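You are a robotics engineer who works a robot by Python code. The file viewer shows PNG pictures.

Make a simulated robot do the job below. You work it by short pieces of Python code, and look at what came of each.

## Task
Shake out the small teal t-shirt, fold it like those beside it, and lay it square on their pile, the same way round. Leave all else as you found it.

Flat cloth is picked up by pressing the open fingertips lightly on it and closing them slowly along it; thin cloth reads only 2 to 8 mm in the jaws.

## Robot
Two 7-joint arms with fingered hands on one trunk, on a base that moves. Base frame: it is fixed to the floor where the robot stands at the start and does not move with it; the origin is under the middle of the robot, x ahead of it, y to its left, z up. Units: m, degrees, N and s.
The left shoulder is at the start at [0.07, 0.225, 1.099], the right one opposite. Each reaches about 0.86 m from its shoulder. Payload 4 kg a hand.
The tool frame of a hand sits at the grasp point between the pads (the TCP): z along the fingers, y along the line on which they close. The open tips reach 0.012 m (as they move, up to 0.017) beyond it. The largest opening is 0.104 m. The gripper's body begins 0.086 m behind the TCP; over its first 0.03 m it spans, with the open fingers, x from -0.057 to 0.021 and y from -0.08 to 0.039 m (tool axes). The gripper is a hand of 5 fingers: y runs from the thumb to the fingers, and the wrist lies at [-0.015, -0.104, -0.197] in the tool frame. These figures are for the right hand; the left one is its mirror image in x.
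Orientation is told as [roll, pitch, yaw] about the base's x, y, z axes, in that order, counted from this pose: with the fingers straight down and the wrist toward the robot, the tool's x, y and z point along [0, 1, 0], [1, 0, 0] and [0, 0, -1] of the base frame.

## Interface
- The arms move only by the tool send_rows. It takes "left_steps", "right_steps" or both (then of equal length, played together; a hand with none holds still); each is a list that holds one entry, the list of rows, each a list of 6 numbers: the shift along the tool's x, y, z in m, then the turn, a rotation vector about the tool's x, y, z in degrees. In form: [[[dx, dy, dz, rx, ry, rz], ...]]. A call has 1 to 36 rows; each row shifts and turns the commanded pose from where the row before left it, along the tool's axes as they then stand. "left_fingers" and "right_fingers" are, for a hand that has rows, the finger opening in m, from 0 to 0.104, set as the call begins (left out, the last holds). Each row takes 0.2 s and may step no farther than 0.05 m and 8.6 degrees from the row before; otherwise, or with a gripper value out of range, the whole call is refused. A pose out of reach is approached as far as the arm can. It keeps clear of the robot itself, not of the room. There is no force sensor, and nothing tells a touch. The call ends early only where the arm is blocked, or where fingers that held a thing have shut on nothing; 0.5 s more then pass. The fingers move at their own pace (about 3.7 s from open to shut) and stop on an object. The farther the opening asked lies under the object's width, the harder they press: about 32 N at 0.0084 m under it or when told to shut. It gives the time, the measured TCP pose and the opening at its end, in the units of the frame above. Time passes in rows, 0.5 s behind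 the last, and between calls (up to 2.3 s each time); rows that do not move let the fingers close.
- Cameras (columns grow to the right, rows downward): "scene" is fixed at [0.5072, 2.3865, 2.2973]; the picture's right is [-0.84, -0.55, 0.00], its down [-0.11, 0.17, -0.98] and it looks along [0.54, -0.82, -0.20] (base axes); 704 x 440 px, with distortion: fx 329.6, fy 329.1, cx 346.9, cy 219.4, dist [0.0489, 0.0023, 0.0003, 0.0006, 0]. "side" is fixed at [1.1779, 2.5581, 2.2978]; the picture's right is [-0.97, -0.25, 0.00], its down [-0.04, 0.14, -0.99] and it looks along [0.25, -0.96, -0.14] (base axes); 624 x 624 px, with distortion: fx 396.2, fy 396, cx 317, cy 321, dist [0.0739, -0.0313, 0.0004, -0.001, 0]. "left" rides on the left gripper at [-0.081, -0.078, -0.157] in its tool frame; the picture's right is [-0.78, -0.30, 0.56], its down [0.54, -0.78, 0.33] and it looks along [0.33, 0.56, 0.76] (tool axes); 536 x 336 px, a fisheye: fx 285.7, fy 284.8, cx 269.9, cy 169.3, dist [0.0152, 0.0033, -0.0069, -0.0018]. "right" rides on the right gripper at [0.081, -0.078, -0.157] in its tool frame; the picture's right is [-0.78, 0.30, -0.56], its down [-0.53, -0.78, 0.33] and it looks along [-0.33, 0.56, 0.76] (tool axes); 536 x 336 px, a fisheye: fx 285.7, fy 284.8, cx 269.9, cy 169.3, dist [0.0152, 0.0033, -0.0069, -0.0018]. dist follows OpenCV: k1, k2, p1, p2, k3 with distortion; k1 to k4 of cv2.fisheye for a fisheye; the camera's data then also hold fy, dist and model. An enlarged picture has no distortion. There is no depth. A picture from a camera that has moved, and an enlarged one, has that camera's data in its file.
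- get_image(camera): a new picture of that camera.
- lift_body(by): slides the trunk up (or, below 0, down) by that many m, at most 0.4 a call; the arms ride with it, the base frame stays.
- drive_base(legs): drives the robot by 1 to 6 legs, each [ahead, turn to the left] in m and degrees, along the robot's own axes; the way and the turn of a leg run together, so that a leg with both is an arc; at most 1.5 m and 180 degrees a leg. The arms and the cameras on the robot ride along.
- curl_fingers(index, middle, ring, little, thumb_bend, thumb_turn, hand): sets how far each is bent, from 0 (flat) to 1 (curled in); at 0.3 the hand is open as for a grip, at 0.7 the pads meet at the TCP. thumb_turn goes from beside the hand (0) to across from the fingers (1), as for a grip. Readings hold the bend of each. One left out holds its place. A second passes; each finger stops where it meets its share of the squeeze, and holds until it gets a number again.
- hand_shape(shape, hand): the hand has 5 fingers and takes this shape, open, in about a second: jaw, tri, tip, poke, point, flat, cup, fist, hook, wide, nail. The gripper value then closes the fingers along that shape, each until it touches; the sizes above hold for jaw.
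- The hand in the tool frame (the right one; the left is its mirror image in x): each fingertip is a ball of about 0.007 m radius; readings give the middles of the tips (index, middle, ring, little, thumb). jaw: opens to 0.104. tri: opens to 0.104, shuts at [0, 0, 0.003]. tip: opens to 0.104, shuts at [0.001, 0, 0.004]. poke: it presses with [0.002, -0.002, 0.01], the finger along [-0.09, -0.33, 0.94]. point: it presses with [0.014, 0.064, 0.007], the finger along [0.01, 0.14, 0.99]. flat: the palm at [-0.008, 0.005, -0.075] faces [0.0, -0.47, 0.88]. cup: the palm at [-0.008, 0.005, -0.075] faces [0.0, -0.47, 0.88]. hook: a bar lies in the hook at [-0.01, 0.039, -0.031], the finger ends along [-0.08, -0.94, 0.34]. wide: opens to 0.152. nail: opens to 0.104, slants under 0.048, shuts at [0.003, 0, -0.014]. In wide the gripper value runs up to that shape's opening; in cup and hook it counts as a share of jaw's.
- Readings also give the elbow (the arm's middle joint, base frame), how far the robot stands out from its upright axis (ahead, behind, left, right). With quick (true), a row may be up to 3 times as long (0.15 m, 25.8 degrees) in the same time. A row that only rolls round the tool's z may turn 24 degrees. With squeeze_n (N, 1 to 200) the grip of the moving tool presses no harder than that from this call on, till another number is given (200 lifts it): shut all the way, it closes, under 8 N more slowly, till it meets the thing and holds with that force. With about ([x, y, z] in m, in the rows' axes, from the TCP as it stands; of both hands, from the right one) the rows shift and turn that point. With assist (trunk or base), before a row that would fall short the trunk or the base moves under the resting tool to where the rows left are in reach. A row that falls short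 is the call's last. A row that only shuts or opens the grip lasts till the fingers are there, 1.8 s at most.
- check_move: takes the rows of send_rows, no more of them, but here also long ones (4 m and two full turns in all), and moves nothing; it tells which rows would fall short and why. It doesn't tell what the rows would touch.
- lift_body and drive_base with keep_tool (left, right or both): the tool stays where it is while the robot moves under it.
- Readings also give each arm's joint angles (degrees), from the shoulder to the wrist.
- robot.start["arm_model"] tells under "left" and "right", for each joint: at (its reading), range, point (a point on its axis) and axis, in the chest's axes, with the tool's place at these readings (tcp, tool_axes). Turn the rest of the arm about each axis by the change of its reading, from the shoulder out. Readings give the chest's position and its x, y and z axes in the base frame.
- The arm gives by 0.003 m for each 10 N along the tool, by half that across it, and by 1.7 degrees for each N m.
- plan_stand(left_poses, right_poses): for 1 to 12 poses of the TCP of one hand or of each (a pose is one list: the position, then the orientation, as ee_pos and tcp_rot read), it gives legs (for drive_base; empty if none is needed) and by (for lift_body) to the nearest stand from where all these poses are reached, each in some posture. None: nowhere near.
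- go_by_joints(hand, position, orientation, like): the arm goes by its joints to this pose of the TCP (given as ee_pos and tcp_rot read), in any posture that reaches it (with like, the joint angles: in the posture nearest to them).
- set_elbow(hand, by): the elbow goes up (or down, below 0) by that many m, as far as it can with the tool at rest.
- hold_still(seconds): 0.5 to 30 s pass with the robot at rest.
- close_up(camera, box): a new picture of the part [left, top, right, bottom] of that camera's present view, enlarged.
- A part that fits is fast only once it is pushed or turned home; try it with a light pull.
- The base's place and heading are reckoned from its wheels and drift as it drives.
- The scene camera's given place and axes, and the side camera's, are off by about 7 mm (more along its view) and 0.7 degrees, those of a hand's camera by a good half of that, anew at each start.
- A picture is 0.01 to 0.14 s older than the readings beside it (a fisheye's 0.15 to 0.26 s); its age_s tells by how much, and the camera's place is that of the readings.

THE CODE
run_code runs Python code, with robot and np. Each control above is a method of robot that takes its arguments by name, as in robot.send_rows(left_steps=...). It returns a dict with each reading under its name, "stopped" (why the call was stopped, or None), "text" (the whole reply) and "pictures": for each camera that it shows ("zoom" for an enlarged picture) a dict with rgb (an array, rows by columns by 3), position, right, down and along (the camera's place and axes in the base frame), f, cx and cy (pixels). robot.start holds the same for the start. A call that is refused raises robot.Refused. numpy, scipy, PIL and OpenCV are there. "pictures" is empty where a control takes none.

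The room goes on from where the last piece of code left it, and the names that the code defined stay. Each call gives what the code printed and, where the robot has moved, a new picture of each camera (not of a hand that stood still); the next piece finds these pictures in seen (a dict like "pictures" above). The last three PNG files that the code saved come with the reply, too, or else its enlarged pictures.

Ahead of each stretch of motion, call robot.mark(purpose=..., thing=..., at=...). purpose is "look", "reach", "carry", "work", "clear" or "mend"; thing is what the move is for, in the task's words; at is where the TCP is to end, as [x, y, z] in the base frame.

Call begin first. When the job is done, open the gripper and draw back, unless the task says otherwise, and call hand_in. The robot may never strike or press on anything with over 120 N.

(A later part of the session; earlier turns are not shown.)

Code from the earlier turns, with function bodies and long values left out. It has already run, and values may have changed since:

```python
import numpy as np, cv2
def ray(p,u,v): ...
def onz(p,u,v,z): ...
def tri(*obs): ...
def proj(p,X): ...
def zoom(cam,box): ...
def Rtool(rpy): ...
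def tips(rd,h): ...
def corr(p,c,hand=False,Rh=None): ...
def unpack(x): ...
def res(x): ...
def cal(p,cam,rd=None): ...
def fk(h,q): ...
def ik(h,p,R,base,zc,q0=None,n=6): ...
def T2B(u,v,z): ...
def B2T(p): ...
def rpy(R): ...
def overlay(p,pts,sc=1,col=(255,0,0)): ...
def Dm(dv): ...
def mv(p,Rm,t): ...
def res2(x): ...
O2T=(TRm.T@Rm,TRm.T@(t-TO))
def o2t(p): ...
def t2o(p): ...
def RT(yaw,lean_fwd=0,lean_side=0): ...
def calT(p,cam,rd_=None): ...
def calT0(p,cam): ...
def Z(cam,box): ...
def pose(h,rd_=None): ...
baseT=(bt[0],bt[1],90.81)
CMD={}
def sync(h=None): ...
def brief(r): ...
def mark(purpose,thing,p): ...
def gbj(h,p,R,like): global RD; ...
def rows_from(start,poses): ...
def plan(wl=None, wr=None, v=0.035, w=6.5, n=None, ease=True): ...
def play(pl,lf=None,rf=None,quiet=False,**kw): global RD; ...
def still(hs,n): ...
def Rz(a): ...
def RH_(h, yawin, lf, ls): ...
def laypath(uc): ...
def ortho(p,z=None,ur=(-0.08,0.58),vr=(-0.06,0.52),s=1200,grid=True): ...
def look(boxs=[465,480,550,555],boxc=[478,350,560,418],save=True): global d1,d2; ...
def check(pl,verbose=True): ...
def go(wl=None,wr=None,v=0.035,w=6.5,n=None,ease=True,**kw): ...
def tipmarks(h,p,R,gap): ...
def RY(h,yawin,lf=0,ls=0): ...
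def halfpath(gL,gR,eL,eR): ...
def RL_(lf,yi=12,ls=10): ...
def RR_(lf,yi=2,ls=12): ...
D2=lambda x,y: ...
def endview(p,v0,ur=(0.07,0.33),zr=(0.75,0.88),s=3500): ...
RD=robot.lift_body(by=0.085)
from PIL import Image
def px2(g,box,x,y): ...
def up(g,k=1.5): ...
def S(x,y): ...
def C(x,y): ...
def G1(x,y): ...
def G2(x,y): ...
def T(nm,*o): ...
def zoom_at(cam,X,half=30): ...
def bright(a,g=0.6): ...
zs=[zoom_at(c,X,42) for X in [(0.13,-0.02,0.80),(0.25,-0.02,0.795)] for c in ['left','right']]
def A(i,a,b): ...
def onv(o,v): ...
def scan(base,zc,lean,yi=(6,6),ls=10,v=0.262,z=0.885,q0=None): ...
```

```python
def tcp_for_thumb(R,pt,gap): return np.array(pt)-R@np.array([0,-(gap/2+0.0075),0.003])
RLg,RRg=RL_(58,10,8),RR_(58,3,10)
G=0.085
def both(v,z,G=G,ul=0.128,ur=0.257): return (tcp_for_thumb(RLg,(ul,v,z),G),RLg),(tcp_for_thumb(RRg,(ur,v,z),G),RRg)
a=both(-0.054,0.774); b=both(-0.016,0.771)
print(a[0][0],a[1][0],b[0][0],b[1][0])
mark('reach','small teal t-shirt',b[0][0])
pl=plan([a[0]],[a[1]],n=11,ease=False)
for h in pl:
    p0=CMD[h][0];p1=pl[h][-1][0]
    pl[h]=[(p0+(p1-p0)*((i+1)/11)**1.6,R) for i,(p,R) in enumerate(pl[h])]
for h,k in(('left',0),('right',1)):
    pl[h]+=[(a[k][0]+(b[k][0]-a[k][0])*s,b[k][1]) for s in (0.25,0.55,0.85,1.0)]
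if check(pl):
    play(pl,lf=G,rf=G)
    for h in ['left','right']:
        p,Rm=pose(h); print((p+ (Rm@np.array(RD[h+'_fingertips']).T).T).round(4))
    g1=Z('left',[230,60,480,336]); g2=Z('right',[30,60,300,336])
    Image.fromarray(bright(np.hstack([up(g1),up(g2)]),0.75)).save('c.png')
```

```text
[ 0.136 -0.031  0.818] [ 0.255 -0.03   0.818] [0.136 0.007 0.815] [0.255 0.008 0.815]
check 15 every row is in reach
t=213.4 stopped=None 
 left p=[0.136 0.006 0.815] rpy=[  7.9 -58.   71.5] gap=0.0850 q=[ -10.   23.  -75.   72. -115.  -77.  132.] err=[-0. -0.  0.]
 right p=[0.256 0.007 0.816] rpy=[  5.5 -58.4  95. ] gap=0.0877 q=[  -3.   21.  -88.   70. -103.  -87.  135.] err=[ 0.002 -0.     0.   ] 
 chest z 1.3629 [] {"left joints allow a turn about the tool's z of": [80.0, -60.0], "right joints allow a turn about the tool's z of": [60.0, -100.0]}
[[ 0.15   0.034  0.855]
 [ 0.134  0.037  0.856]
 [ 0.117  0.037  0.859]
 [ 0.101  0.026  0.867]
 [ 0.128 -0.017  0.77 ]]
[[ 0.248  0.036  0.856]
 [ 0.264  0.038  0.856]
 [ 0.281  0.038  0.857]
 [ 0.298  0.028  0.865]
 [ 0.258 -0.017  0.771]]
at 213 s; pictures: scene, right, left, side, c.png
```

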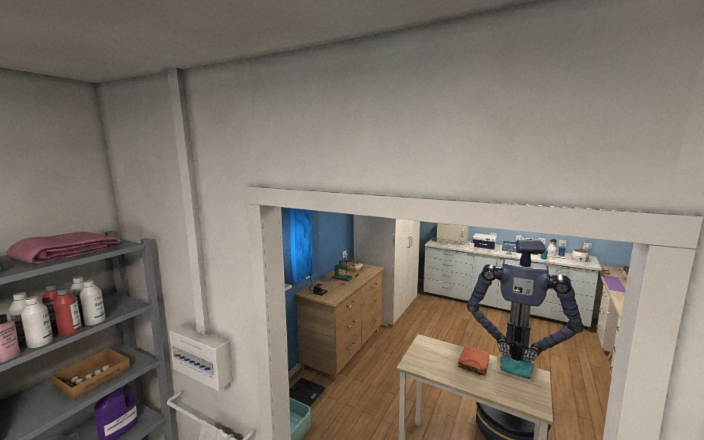

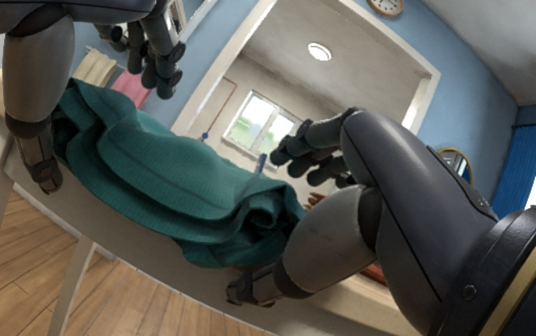

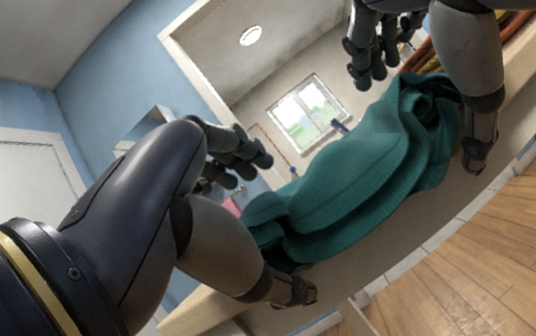

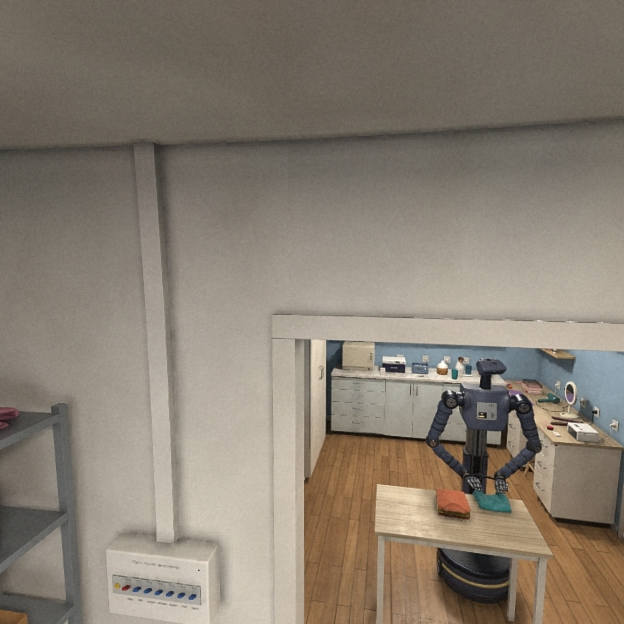

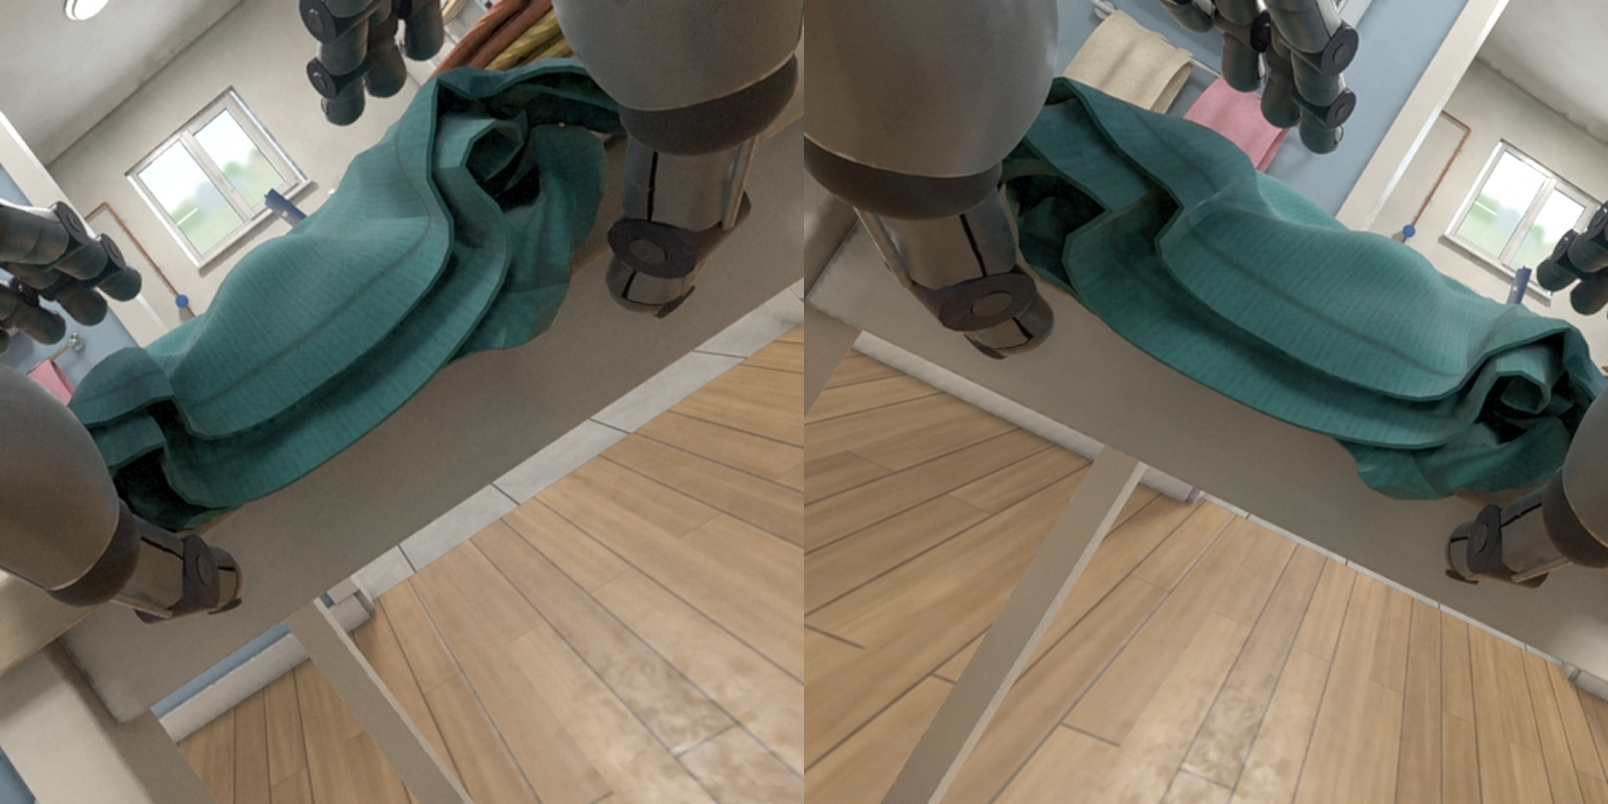

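```python
w=[both(-0.016,0.795),both(-0.012,0.807),both(0.004,0.809)]
mark('reach','small teal t-shirt',w[-1][0][0])
go([x[0] for x in w],[x[1] for x in w],v=0.009)
for h in ['left','right']:
    p,Rm=pose(h); print((p+ (Rm@np.array(RD[h+'_fingertips']).T).T).round(4)[[0,4]])
look([465,470,535,535],[485,345,550,397])
g1=Z('left',[230,60,500,336]); g2=Z('right',[20,60,300,336])
Image.fromarray(bright(np.hstack([up(g1),up(g2)]),0.75)).save('c.png')
```

```text
t=215.5 stopped=None 
 left p=[0.137 0.02  0.855] rpy=[  7.4 -57.2  72. ] gap=0.0862 q=[ -11.   28.  -74.   85. -112.  -72.  125.] err=[ 0.001 -0.006  0.002]
 right p=[0.256 0.022 0.855] rpy=[  5.6 -57.7  95.1] gap=0.0866 q=[  -3.   26.  -86.   83. -102.  -83.  128.] err=[ 0.001 -0.006  0.001] 
 chest z 1.363 [] {"left joints allow a turn about the tool's z of": [80.0, -80.0], "right joints allow a turn about the tool's z of": [70.0, -90.0]}
[[ 0.151  0.048  0.894]
 [ 0.128 -0.004  0.808]]
[[ 0.247  0.051  0.895]
 [ 0.257 -0.005  0.807]]
at 215 s; pictures: scene, right, left, side, a.png, b.png, c.png
```

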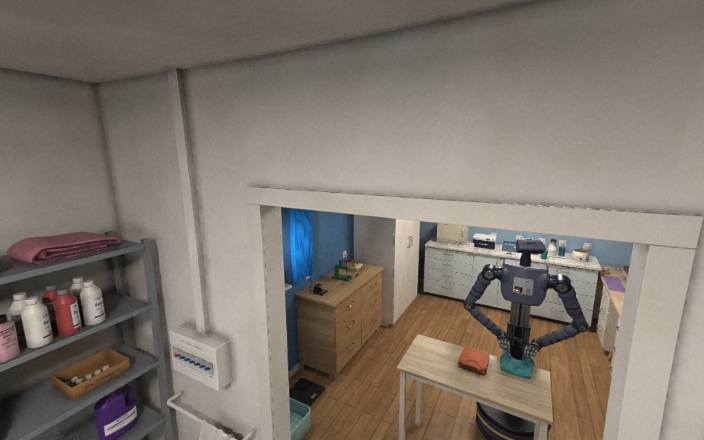

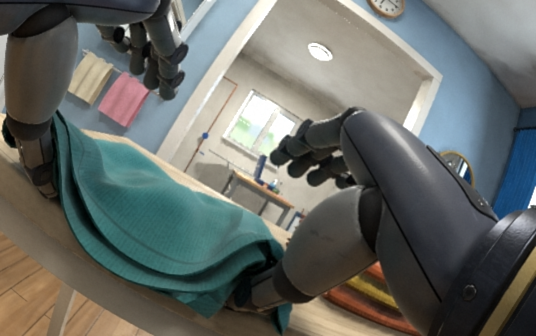

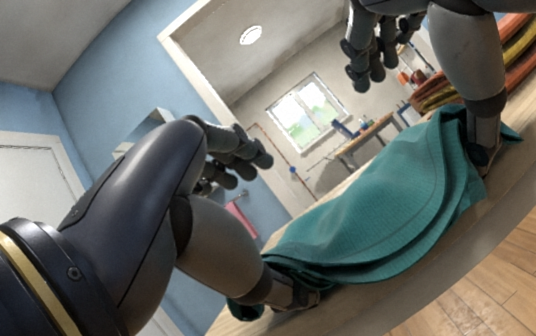

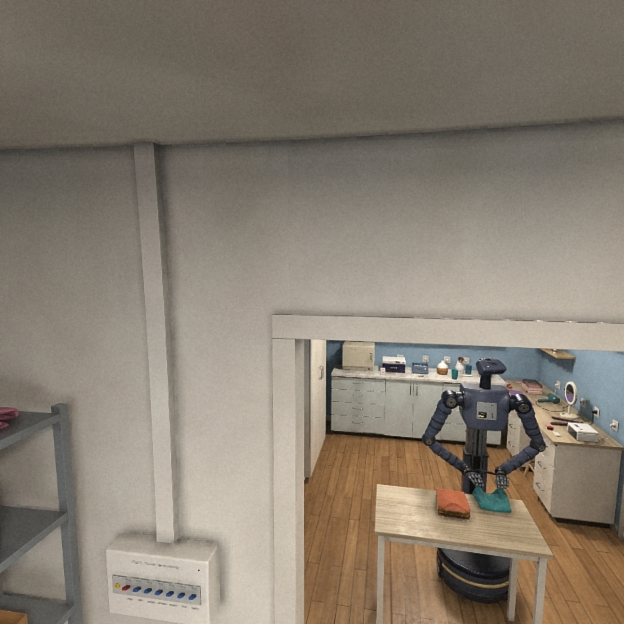

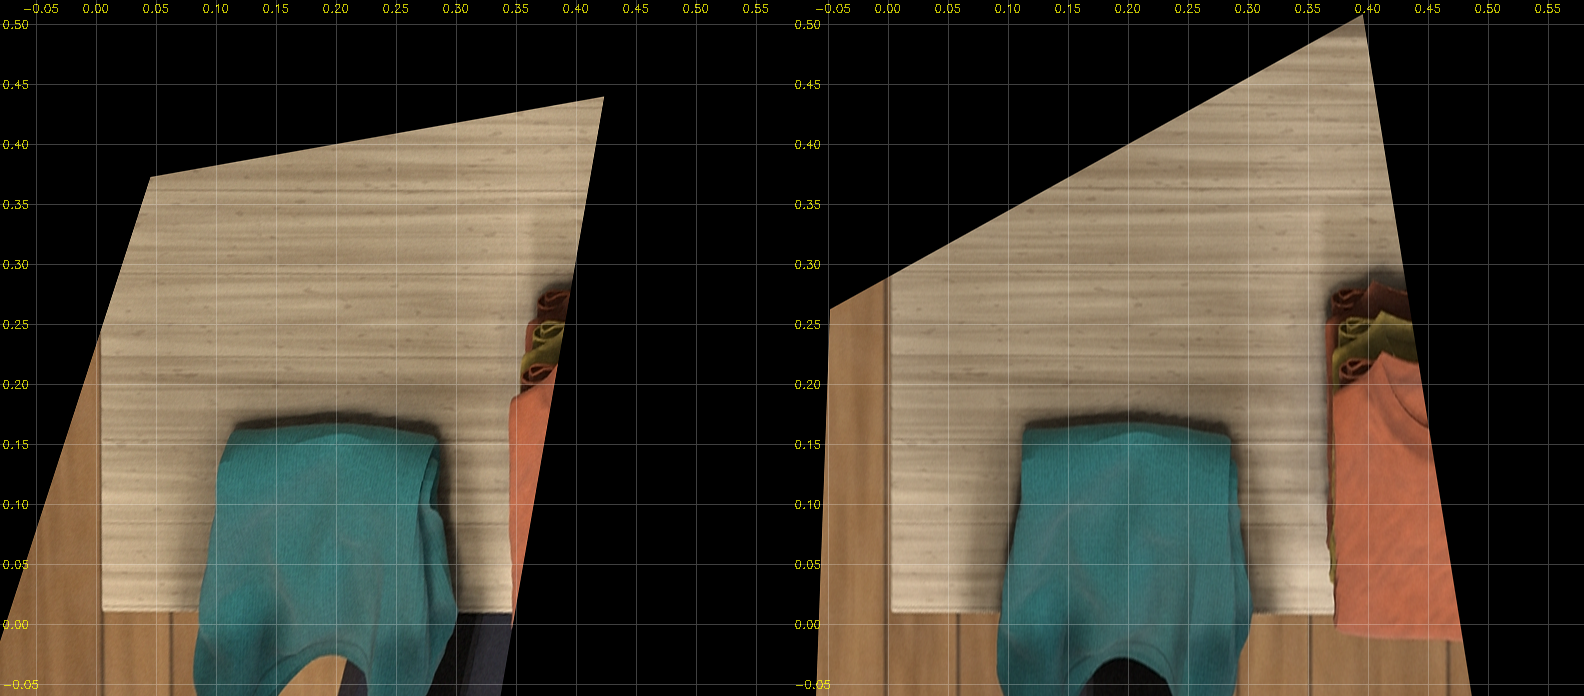

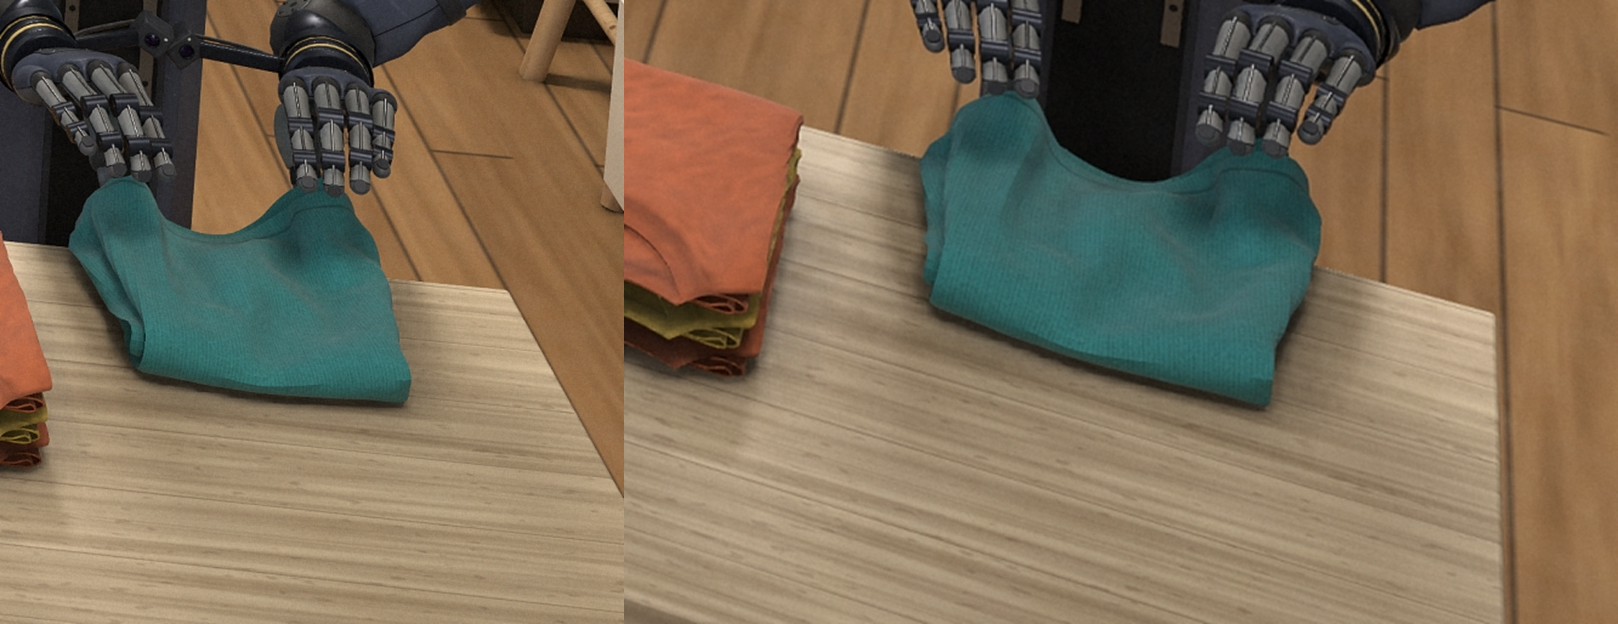

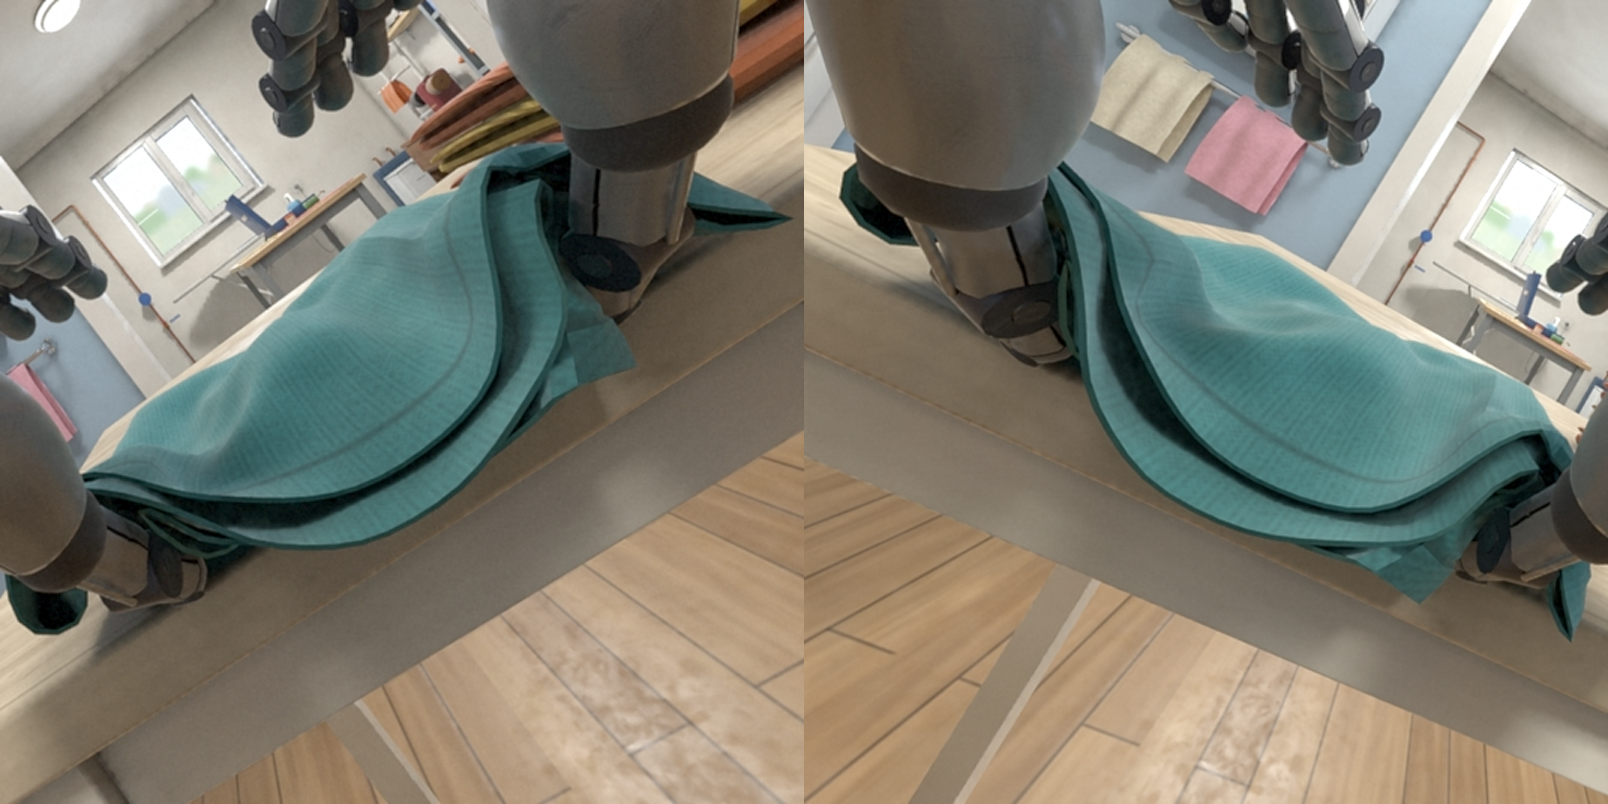

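```python
w=[both(-0.002,0.813),both(0.004,0.8145)]
mark('reach','small teal t-shirt',w[-1][0][0])
go([x[0] for x in w],[x[1] for x in w],n=3,ease=False)
for h in ['left','right']:
    p,Rm=pose(h); print((p+ (Rm@np.array(RD[h+'_fingertips']).T).T).round(4)[[0,4]])
zs=[zoom_at(c,X,55) for X in [(0.13,-0.015,0.818),(0.255,-0.015,0.818)] for c in ['left','right']]
Image.fromarray(bright(np.hstack([up(zs[0]),up(zs[1])]))).save('a.png')
Image.fromarray(bright(np.hstack([up(zs[2]),up(zs[3])]))).save('b.png')
```

```text
t=216.5 stopped=None 
 left p=[0.136 0.026 0.859] rpy=[  7.9 -57.9  71.6] gap=0.0828 q=[ -10.   28.  -73.   85. -112.  -72.  124.] err=[-0. -0.  0.]
 right p=[0.257 0.028 0.859] rpy=[  5.2 -58.4  95.4] gap=0.0861 q=[  -2.   27.  -86.   83. -102.  -83.  127.] err=[0.002 0.    0.   ] 
 chest z 1.3629 [] {"left joints allow a turn about the tool's z of": [70.0, -90.0], "right joints allow a turn about the tool's z of": [80.0, -250.0]}
[[0.15  0.054 0.898]
 [0.128 0.004 0.815]]
[[0.248 0.056 0.899]
 [0.258 0.004 0.815]]
at 217 s; pictures: scene, right, left, side, a.png, b.png
```

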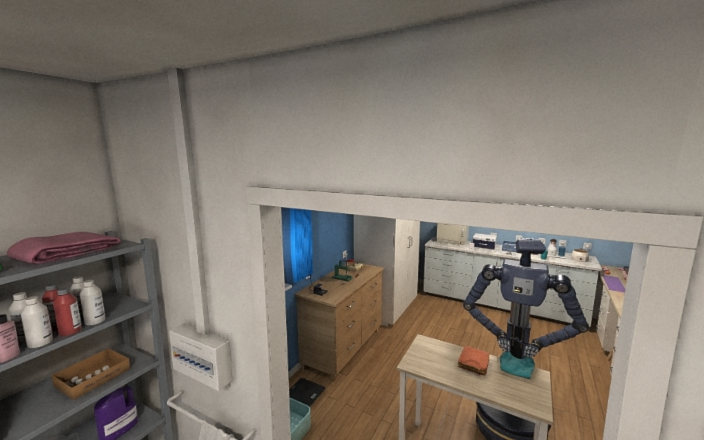

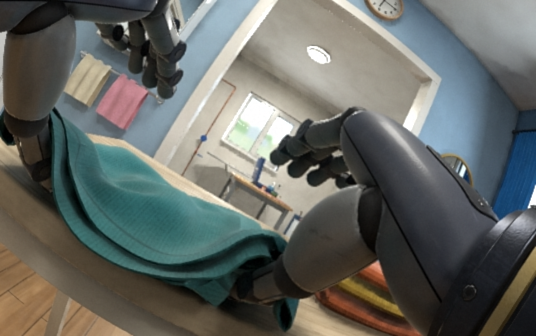

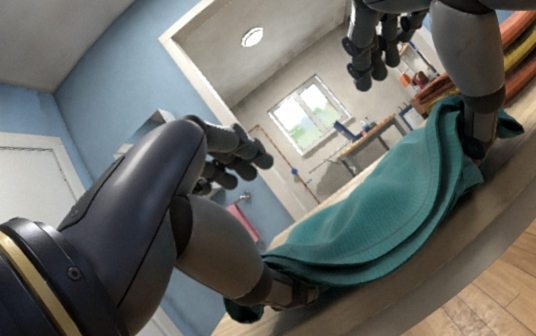

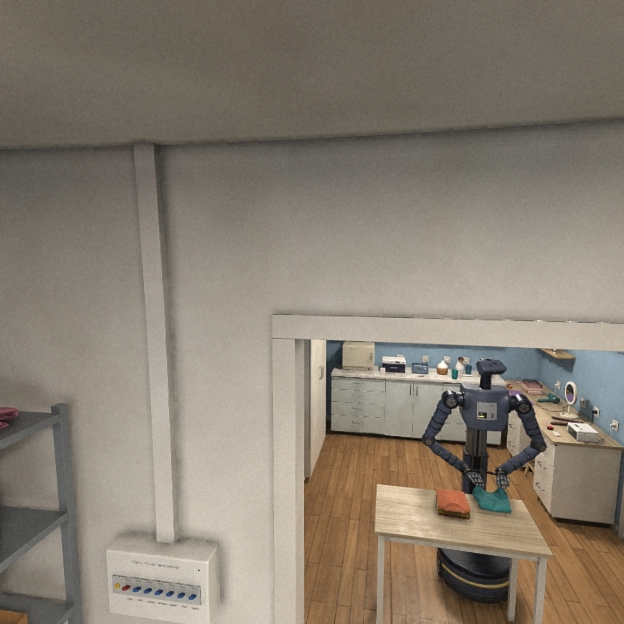

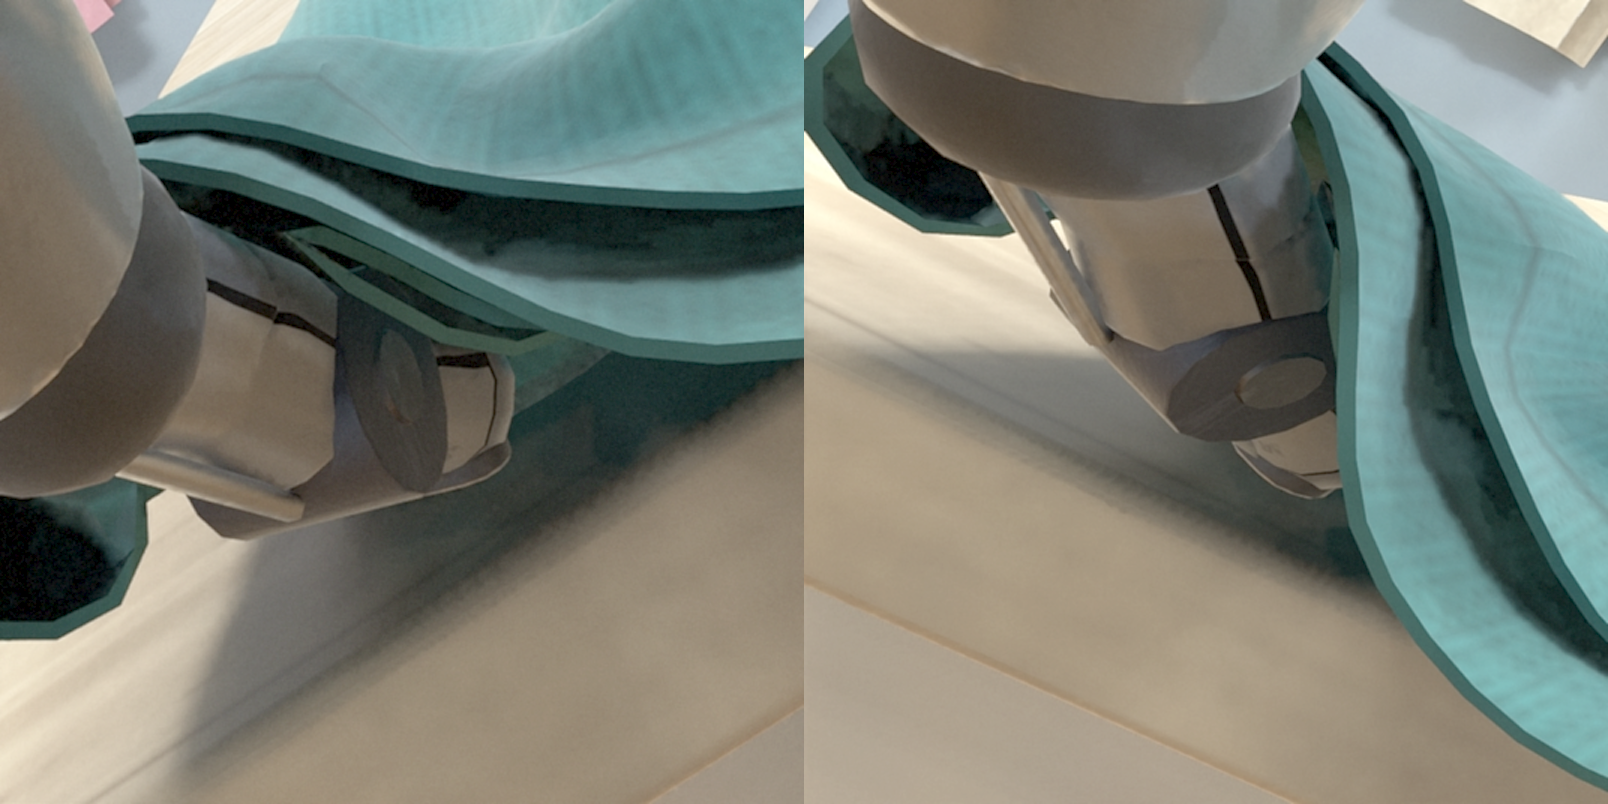

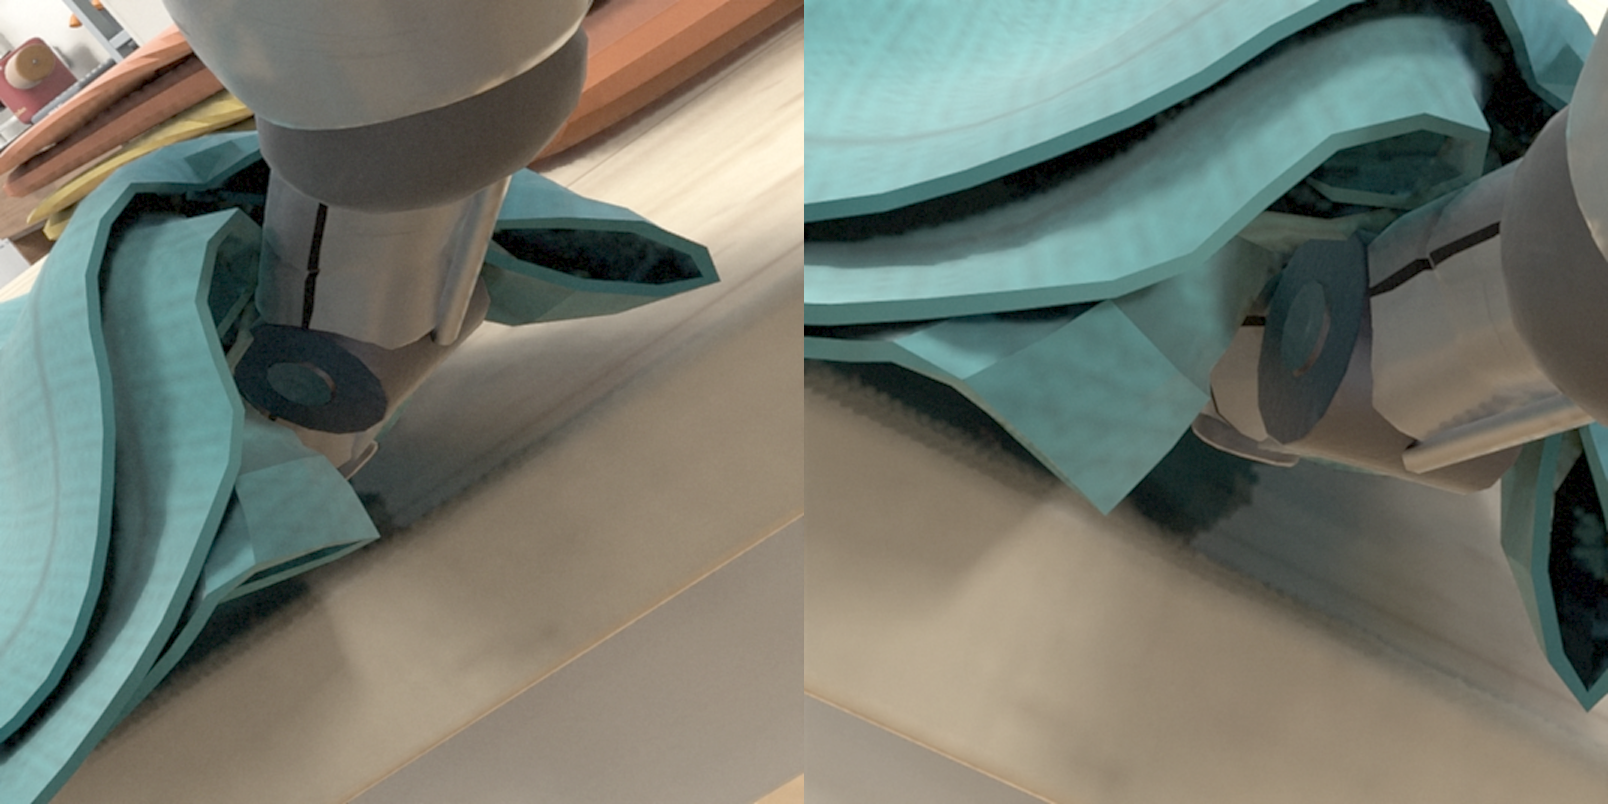

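```python
w=both(0.008,0.823,G=0.004)
print(w[0][0],w[1][0])
mark('reach','small teal t-shirt',w[0][0])
pl=plan([w[0]],[w[1]],n=15,ease=False)
for h in pl: pl[h]+=[pl[h][-1]]*2
if check(pl):
    play(pl,lf=0.0,rf=0.0)
    for h in ['left','right']:
        p,Rm=pose(h); print((p+ (Rm@np.array(RD[h+'_fingertips']).T).T).round(4))
    look([465,470,535,535],[485,345,550,397])
    g1=Z('left',[230,60,500,336]); g2=Z('right',[20,60,300,336])
    Image.fromarray(bright(np.hstack([up(g1),up(g2)]),0.75)).save('c.png')
```

```text
[0.129 0.01  0.833] [0.257 0.01  0.833]
check 17 every row is in reach
t=220.5 stopped=None 
 left p=[0.129 0.009 0.833] rpy=[  7.9 -58.   71.6] gap=0.0000 q=[ -11.   26.  -75.   78. -114.  -76.  129.] err=[ 0.    -0.001  0.   ]
 right p=[0.258 0.01  0.833] rpy=[  5.2 -58.5  95.4] gap=0.0000 q=[  -4.   24.  -87.   76. -104.  -86.  132.] err=[ 0.001 -0.001  0.001] 
 chest z 1.3629 [] {"left joints allow a turn about the tool's z of": [80.0, -70.0], "right joints allow a turn about the tool's z of": [60.0, -90.0]}
[[0.136 0.013 0.833]
 [0.122 0.017 0.833]
 [0.103 0.014 0.835]
 [0.092 0.029 0.878]
 [0.127 0.004 0.819]]
[[0.25  0.016 0.835]
 [0.269 0.018 0.833]
 [0.285 0.016 0.832]
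 [0.301 0.008 0.839]
 [0.258 0.005 0.819]]
at 221 s; pictures: scene, right, left, side, a.png, b.png, c.png
```

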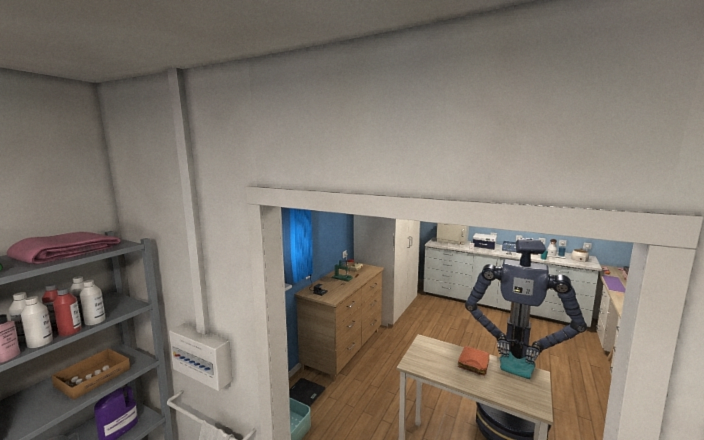

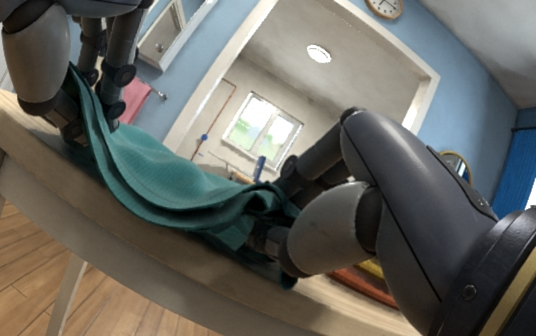

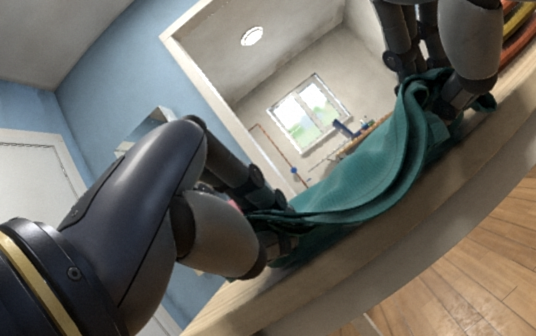

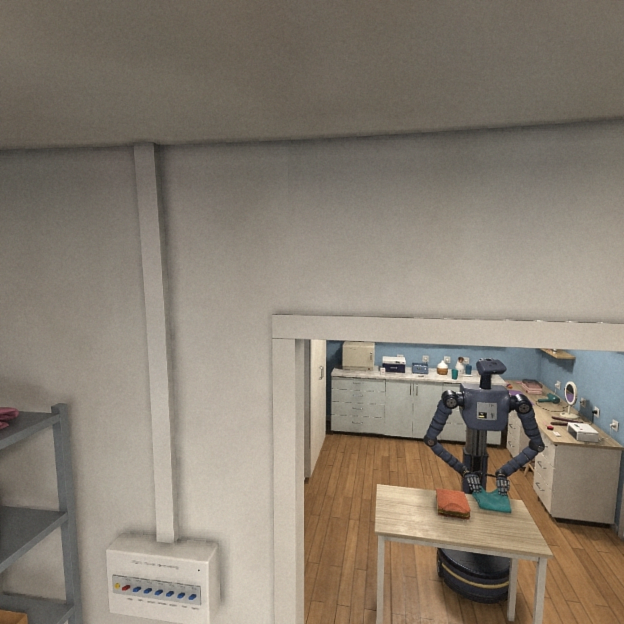

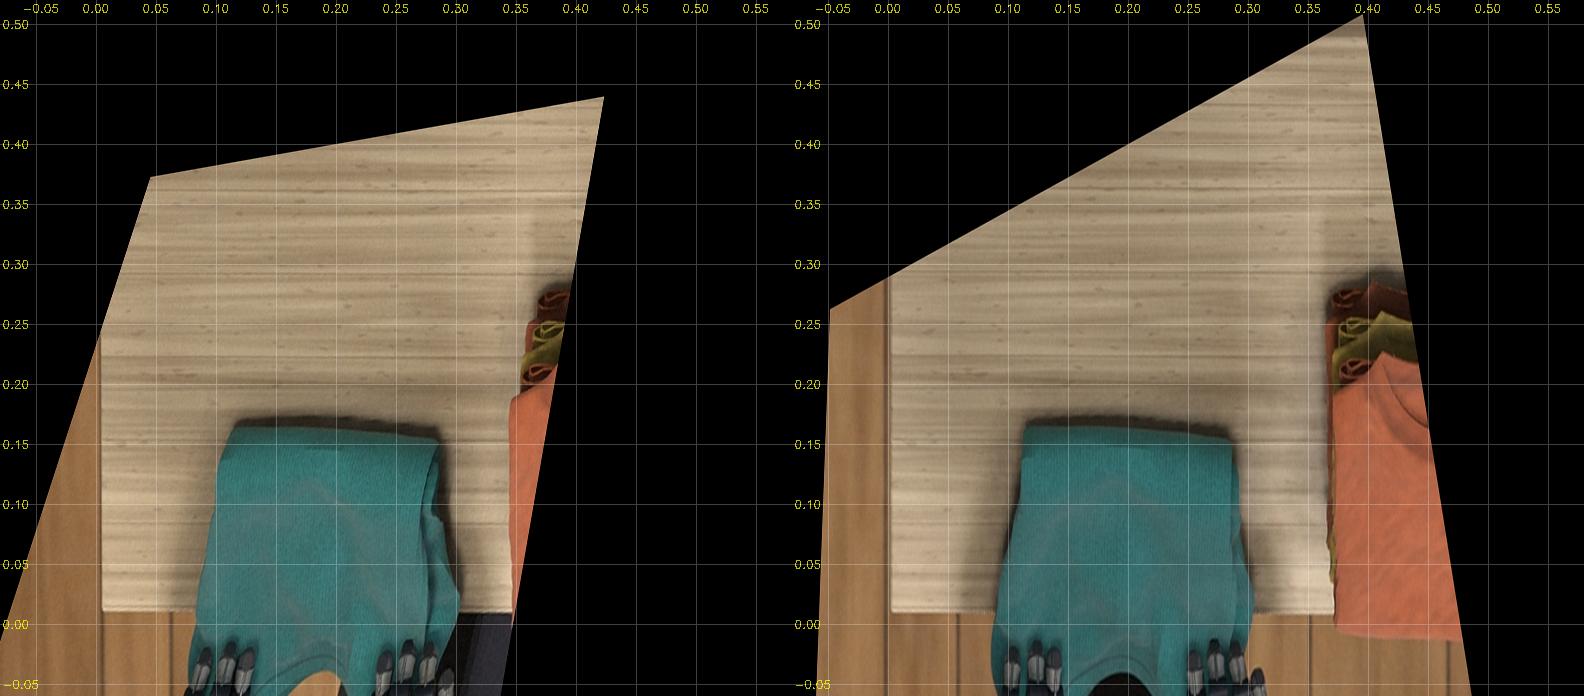

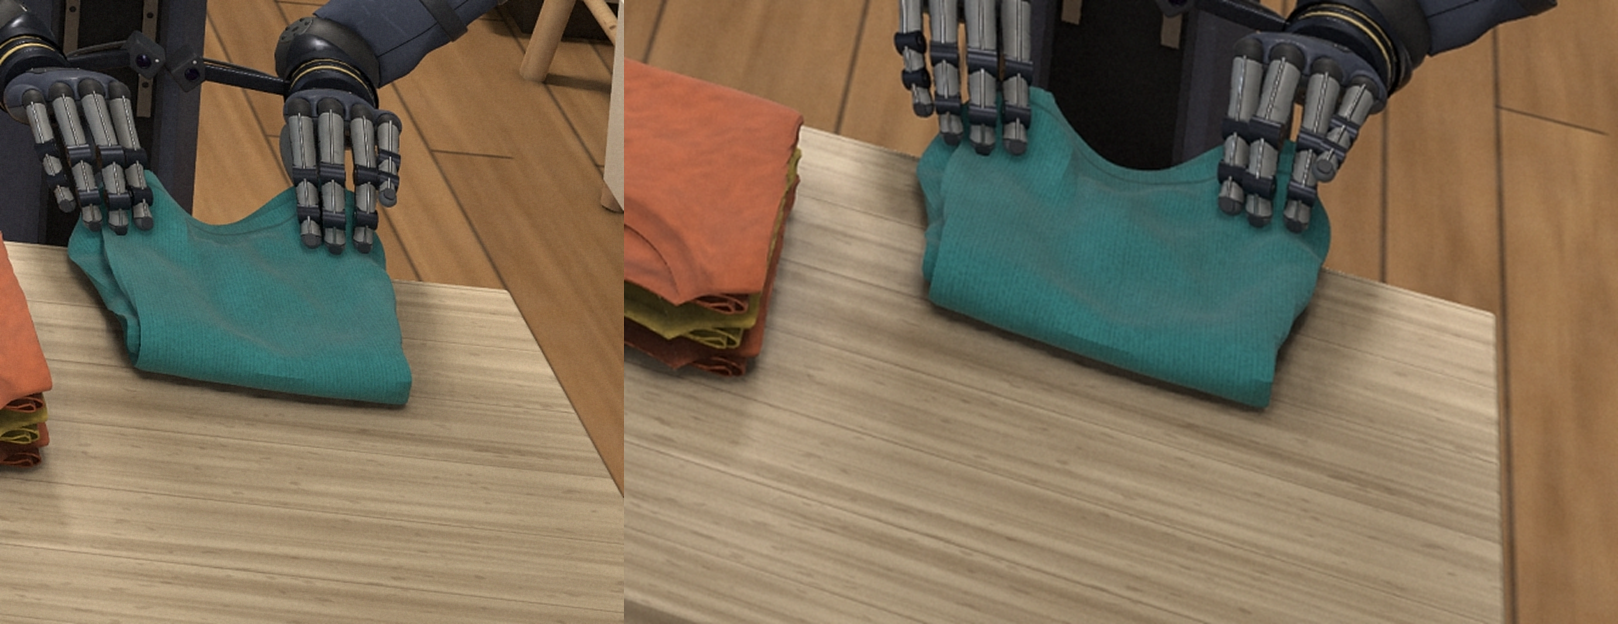

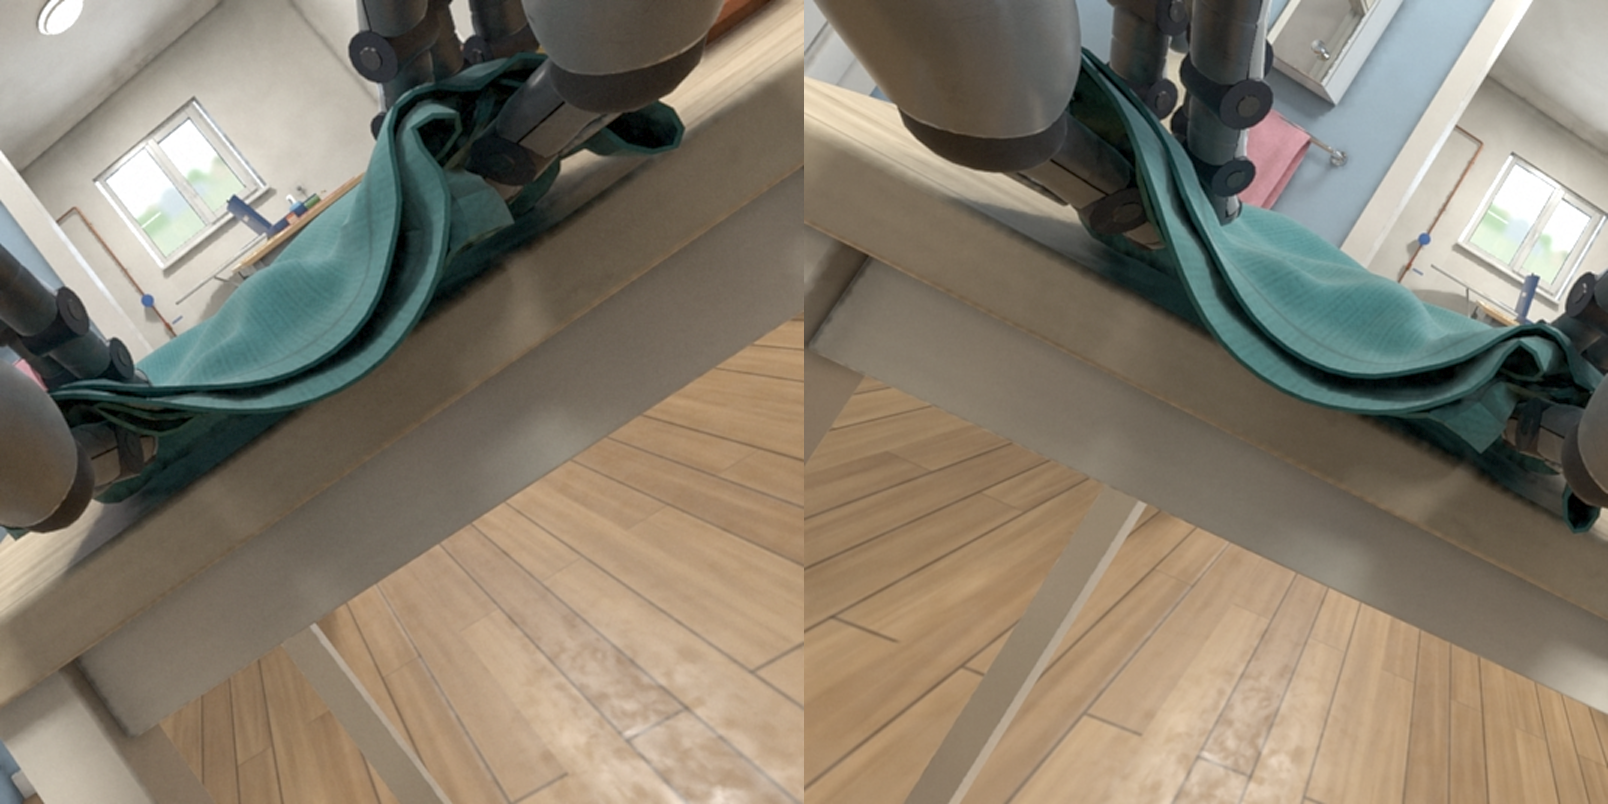

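```python
def arc(base,ahead,turn):
    th=np.radians(base[2]+turn/2); k=np.sinc(turn/360)
    return (base[0]+ahead*k*np.cos(th),base[1]+ahead*k*np.sin(th),base[2]+turn)
for legs in [(0,-14),(0.03,-15),(0.03,-18)]:
    b=arc(baseT,*legs); print(legs,'leg dist',np.hypot(b[0]-0.035,b[1]-0.045).round(3))
    for zc in (1.12,1.2,1.28):
        for lean in (-45,-55):
            scan(b,zc,lean,yi=(10,3),ls=9,v=0.238)
r=robot.plan_stand(left_poses=[list(t2o((0.387,0.24,0.885)))+list(rpy(O2T[0].T@RL_(-50,10,8)))],right_poses=[list(t2o((0.515,0.235,0.885)))+list(rpy(O2T[0].T@RR_(-50,3,10)))]); print(r['text'])
```

```text
(0, -14) leg dist 0.351
[ 0.2  -0.26 76.81] 1.12 -45 l e=0.00 m=33.2 q=[ 85  10 -87  68  96 -80  69] r e=0.00 m=23.6 q=[ 88  31 -91  64 100 -91  23]
[ 0.2  -0.26 76.81] 1.12 -55 l e=0.00 m=29.8 q=[ 83   7 -86  57 104 -85  62] r e=0.00 m=14.6 q=[  87   23  -92   49  103 -100   18]
[ 0.2  -0.26 76.81] 1.2 -45 l e=0.00 m=31.8 q=[ 75   9 -86  65  88 -76  66] r e=0.00 m=27.4 q=[ 77  29 -85  61  91 -88  21]
[ 0.2  -0.26 76.81] 1.2 -55 l e=0.00 m=27.7 q=[ 74   5 -84  52  96 -81  57] r e=0.00 m=20.9 q=[ 80  21 -93  44 100 -94  14]
[ 0.2  -0.26 76.81] 1.28 -45 l e=0.00 m=28.5 q=[ 66   6 -83  56  80 -72  60] r e=0.00 m=33.1 q=[ 69  25 -83  52  86 -82  16]
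[ 0.2  -0.26 76.81] 1.28 -55 l e=0.00 m=22.7 q=[ 66   0 -80  41  89 -78  49] r e=0.00 m=24.3 q=[ 70  13 -84  29  89 -91   6]
(0.03, -15) leg dist 0.327
[ 0.21 -0.23 75.81] 1.12 -45 l e=0.00 m=36.8 q=[ 85  14 -88  78  96 -78  75] r e=0.00 m=23.6 q=[ 87  35 -89  73  99 -91  28]
[ 0.21 -0.23 75.81] 1.12 -55 l e=0.00 m=32.4 q=[ 83  12 -87  69 104 -83  69] r e=0.00 m=16.9 q=[ 88  28 -95  61 105 -98  23]
[ 0.21 -0.23 75.81] 1.2 -45 l e=0.00 m=36.1 q=[ 75  13 -87  75  87 -75  73] r e=0.00 m=30.3 q=[ 79  33 -90  70  94 -85  25]
[ 0.21 -0.23 75.81] 1.2 -55 l e=0.00 m=33.3 q=[ 74  10 -85  64  96 -79  65] r e=0.00 m=22.5 q=[ 80  26 -93  56 100 -92  20]
[ 0.21 -0.23 75.81] 1.28 -45 l e=0.00 m=33.4 q=[ 65  10 -84  67  78 -72  67] r e=0.00 m=31.0 q=[ 65  29 -77  62  81 -84  21]
[ 0.21 -0.23 75.81] 1.28 -55 l e=0.00 m=29.6 q=[ 65   7 -82  55  89 -76  58] r e=0.00 m=26.3 q=[ 70  21 -88  46  92 -89  14]
(0.03, -18) leg dist 0.328
[ 0.21 -0.23 72.81] 1.12 -45 l e=0.00 m=36.5 q=[ 85  19 -87  82  94 -79  77] r e=0.00 m=26.1 q=[ 90  29 -95  69 103 -89  26]
[ 0.21 -0.23 72.81] 1.12 -55 l e=0.00 m=32.8 q=[ 82  17 -86  73 103 -82  71] r e=0.00 m=18.0 q=[ 90  22 -99  56 109 -97  21]
[ 0.21 -0.23 72.81] 1.2 -45 l e=0.00 m=40.4 q=[ 75  18 -87  79  86 -75  75] r e=0.00 m=28.1 q=[ 77  28 -87  66  92 -87  24]
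[ 0.21 -0.23 72.81] 1.2 -55 l e=0.00 m=35.4 q=[ 72  15 -83  69  94 -80  67] r e=0.00 m=22.2 q=[ 80  20 -95  51 101 -93  18]
[ 0.21 -0.23 72.81] 1.28 -45 l e=0.00 m=38.1 q=[ 64  15 -83  72  78 -71  70] r e=0.00 m=31.3 q=[ 66  24 -80  58  82 -84  19]
[ 0.21 -0.23 72.81] 1.28 -55 l e=0.00 m=34.8 q=[ 64  12 -82  60  88 -75  61] r e=0.00 m=25.1 q=[ 70  14 -87  39  90 -90  11]
legs: [[0.0, -45.0], [0.2121, 0.0], [0.0, 45.0]]
by: 0.0
at 221 s; pictures: scene, side
```

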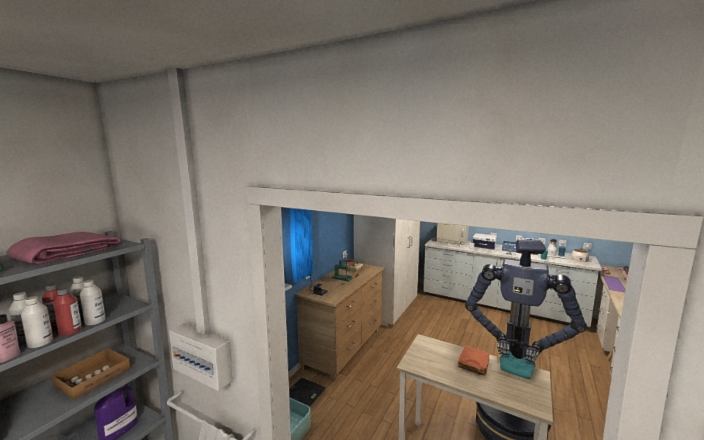

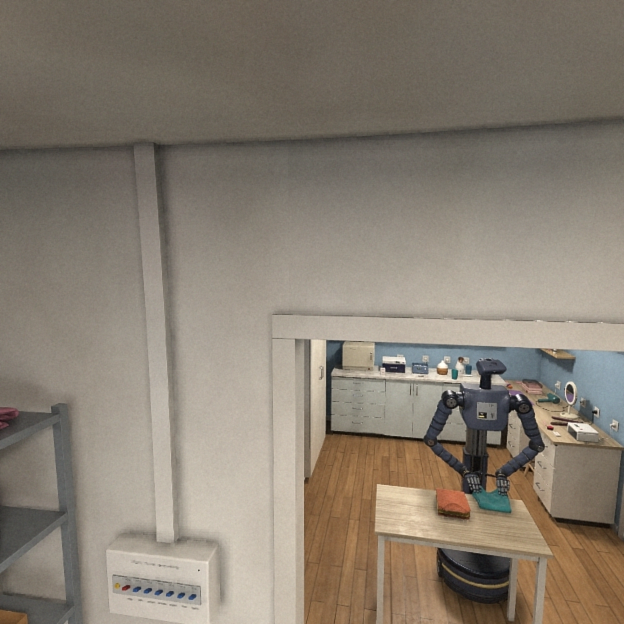

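```python
def LR(v,z,lean,ul=0.129,ur=0.257,dv=0.0): return ((ul,v,z),RL_(lean,10,8)),((ur,v+dv,z),RR_(lean,3,10))
w=[LR(0.024,0.875,50),LR(0.055,0.925,36),LR(0.10,0.975,18),LR(0.122,1.03,4),LR(0.125,1.085,-4)]
mark('carry','small teal t-shirt',w[-1][0][0])
pl=plan([x[0] for x in w],[x[1] for x in w],v=0.024,w=5.0); print(len(pl['left']))
if check(pl):
    play(pl)
    look([455,425,545,535],[475,305,560,395])
    g1=Z('left',[200,60,536,336]); g2=Z('right',[0,60,336,336])
    Image.fromarray(bright(np.hstack([up(g1),up(g2)]),0.8)).save('c.png')
```

```text
15
check 15 every row is in reach
t=224.3 stopped=None 
 left p=[0.128 0.124 1.085] rpy=[-8.4  2.3 80.1] gap=0.0000 q=[  25.   27.  -43.  139.   22. -103.   52.] err=[-0.001 -0.001  0.   ]
 right p=[0.258 0.123 1.086] rpy=[10.   3.2 92.8] gap=0.0000 q=[  30.   27.  -50.  139.   20. -106.   66.] err=[ 0.001 -0.002  0.001] 
 chest z 1.3631 [] {"left joints allow a turn about the tool's z of": [250.0, -20.0], "right joints allow a turn about the tool's z of": [10.0, -260.0]}
at 226 s; pictures: scene, right, left, side, a.png, b.png, c.png
```

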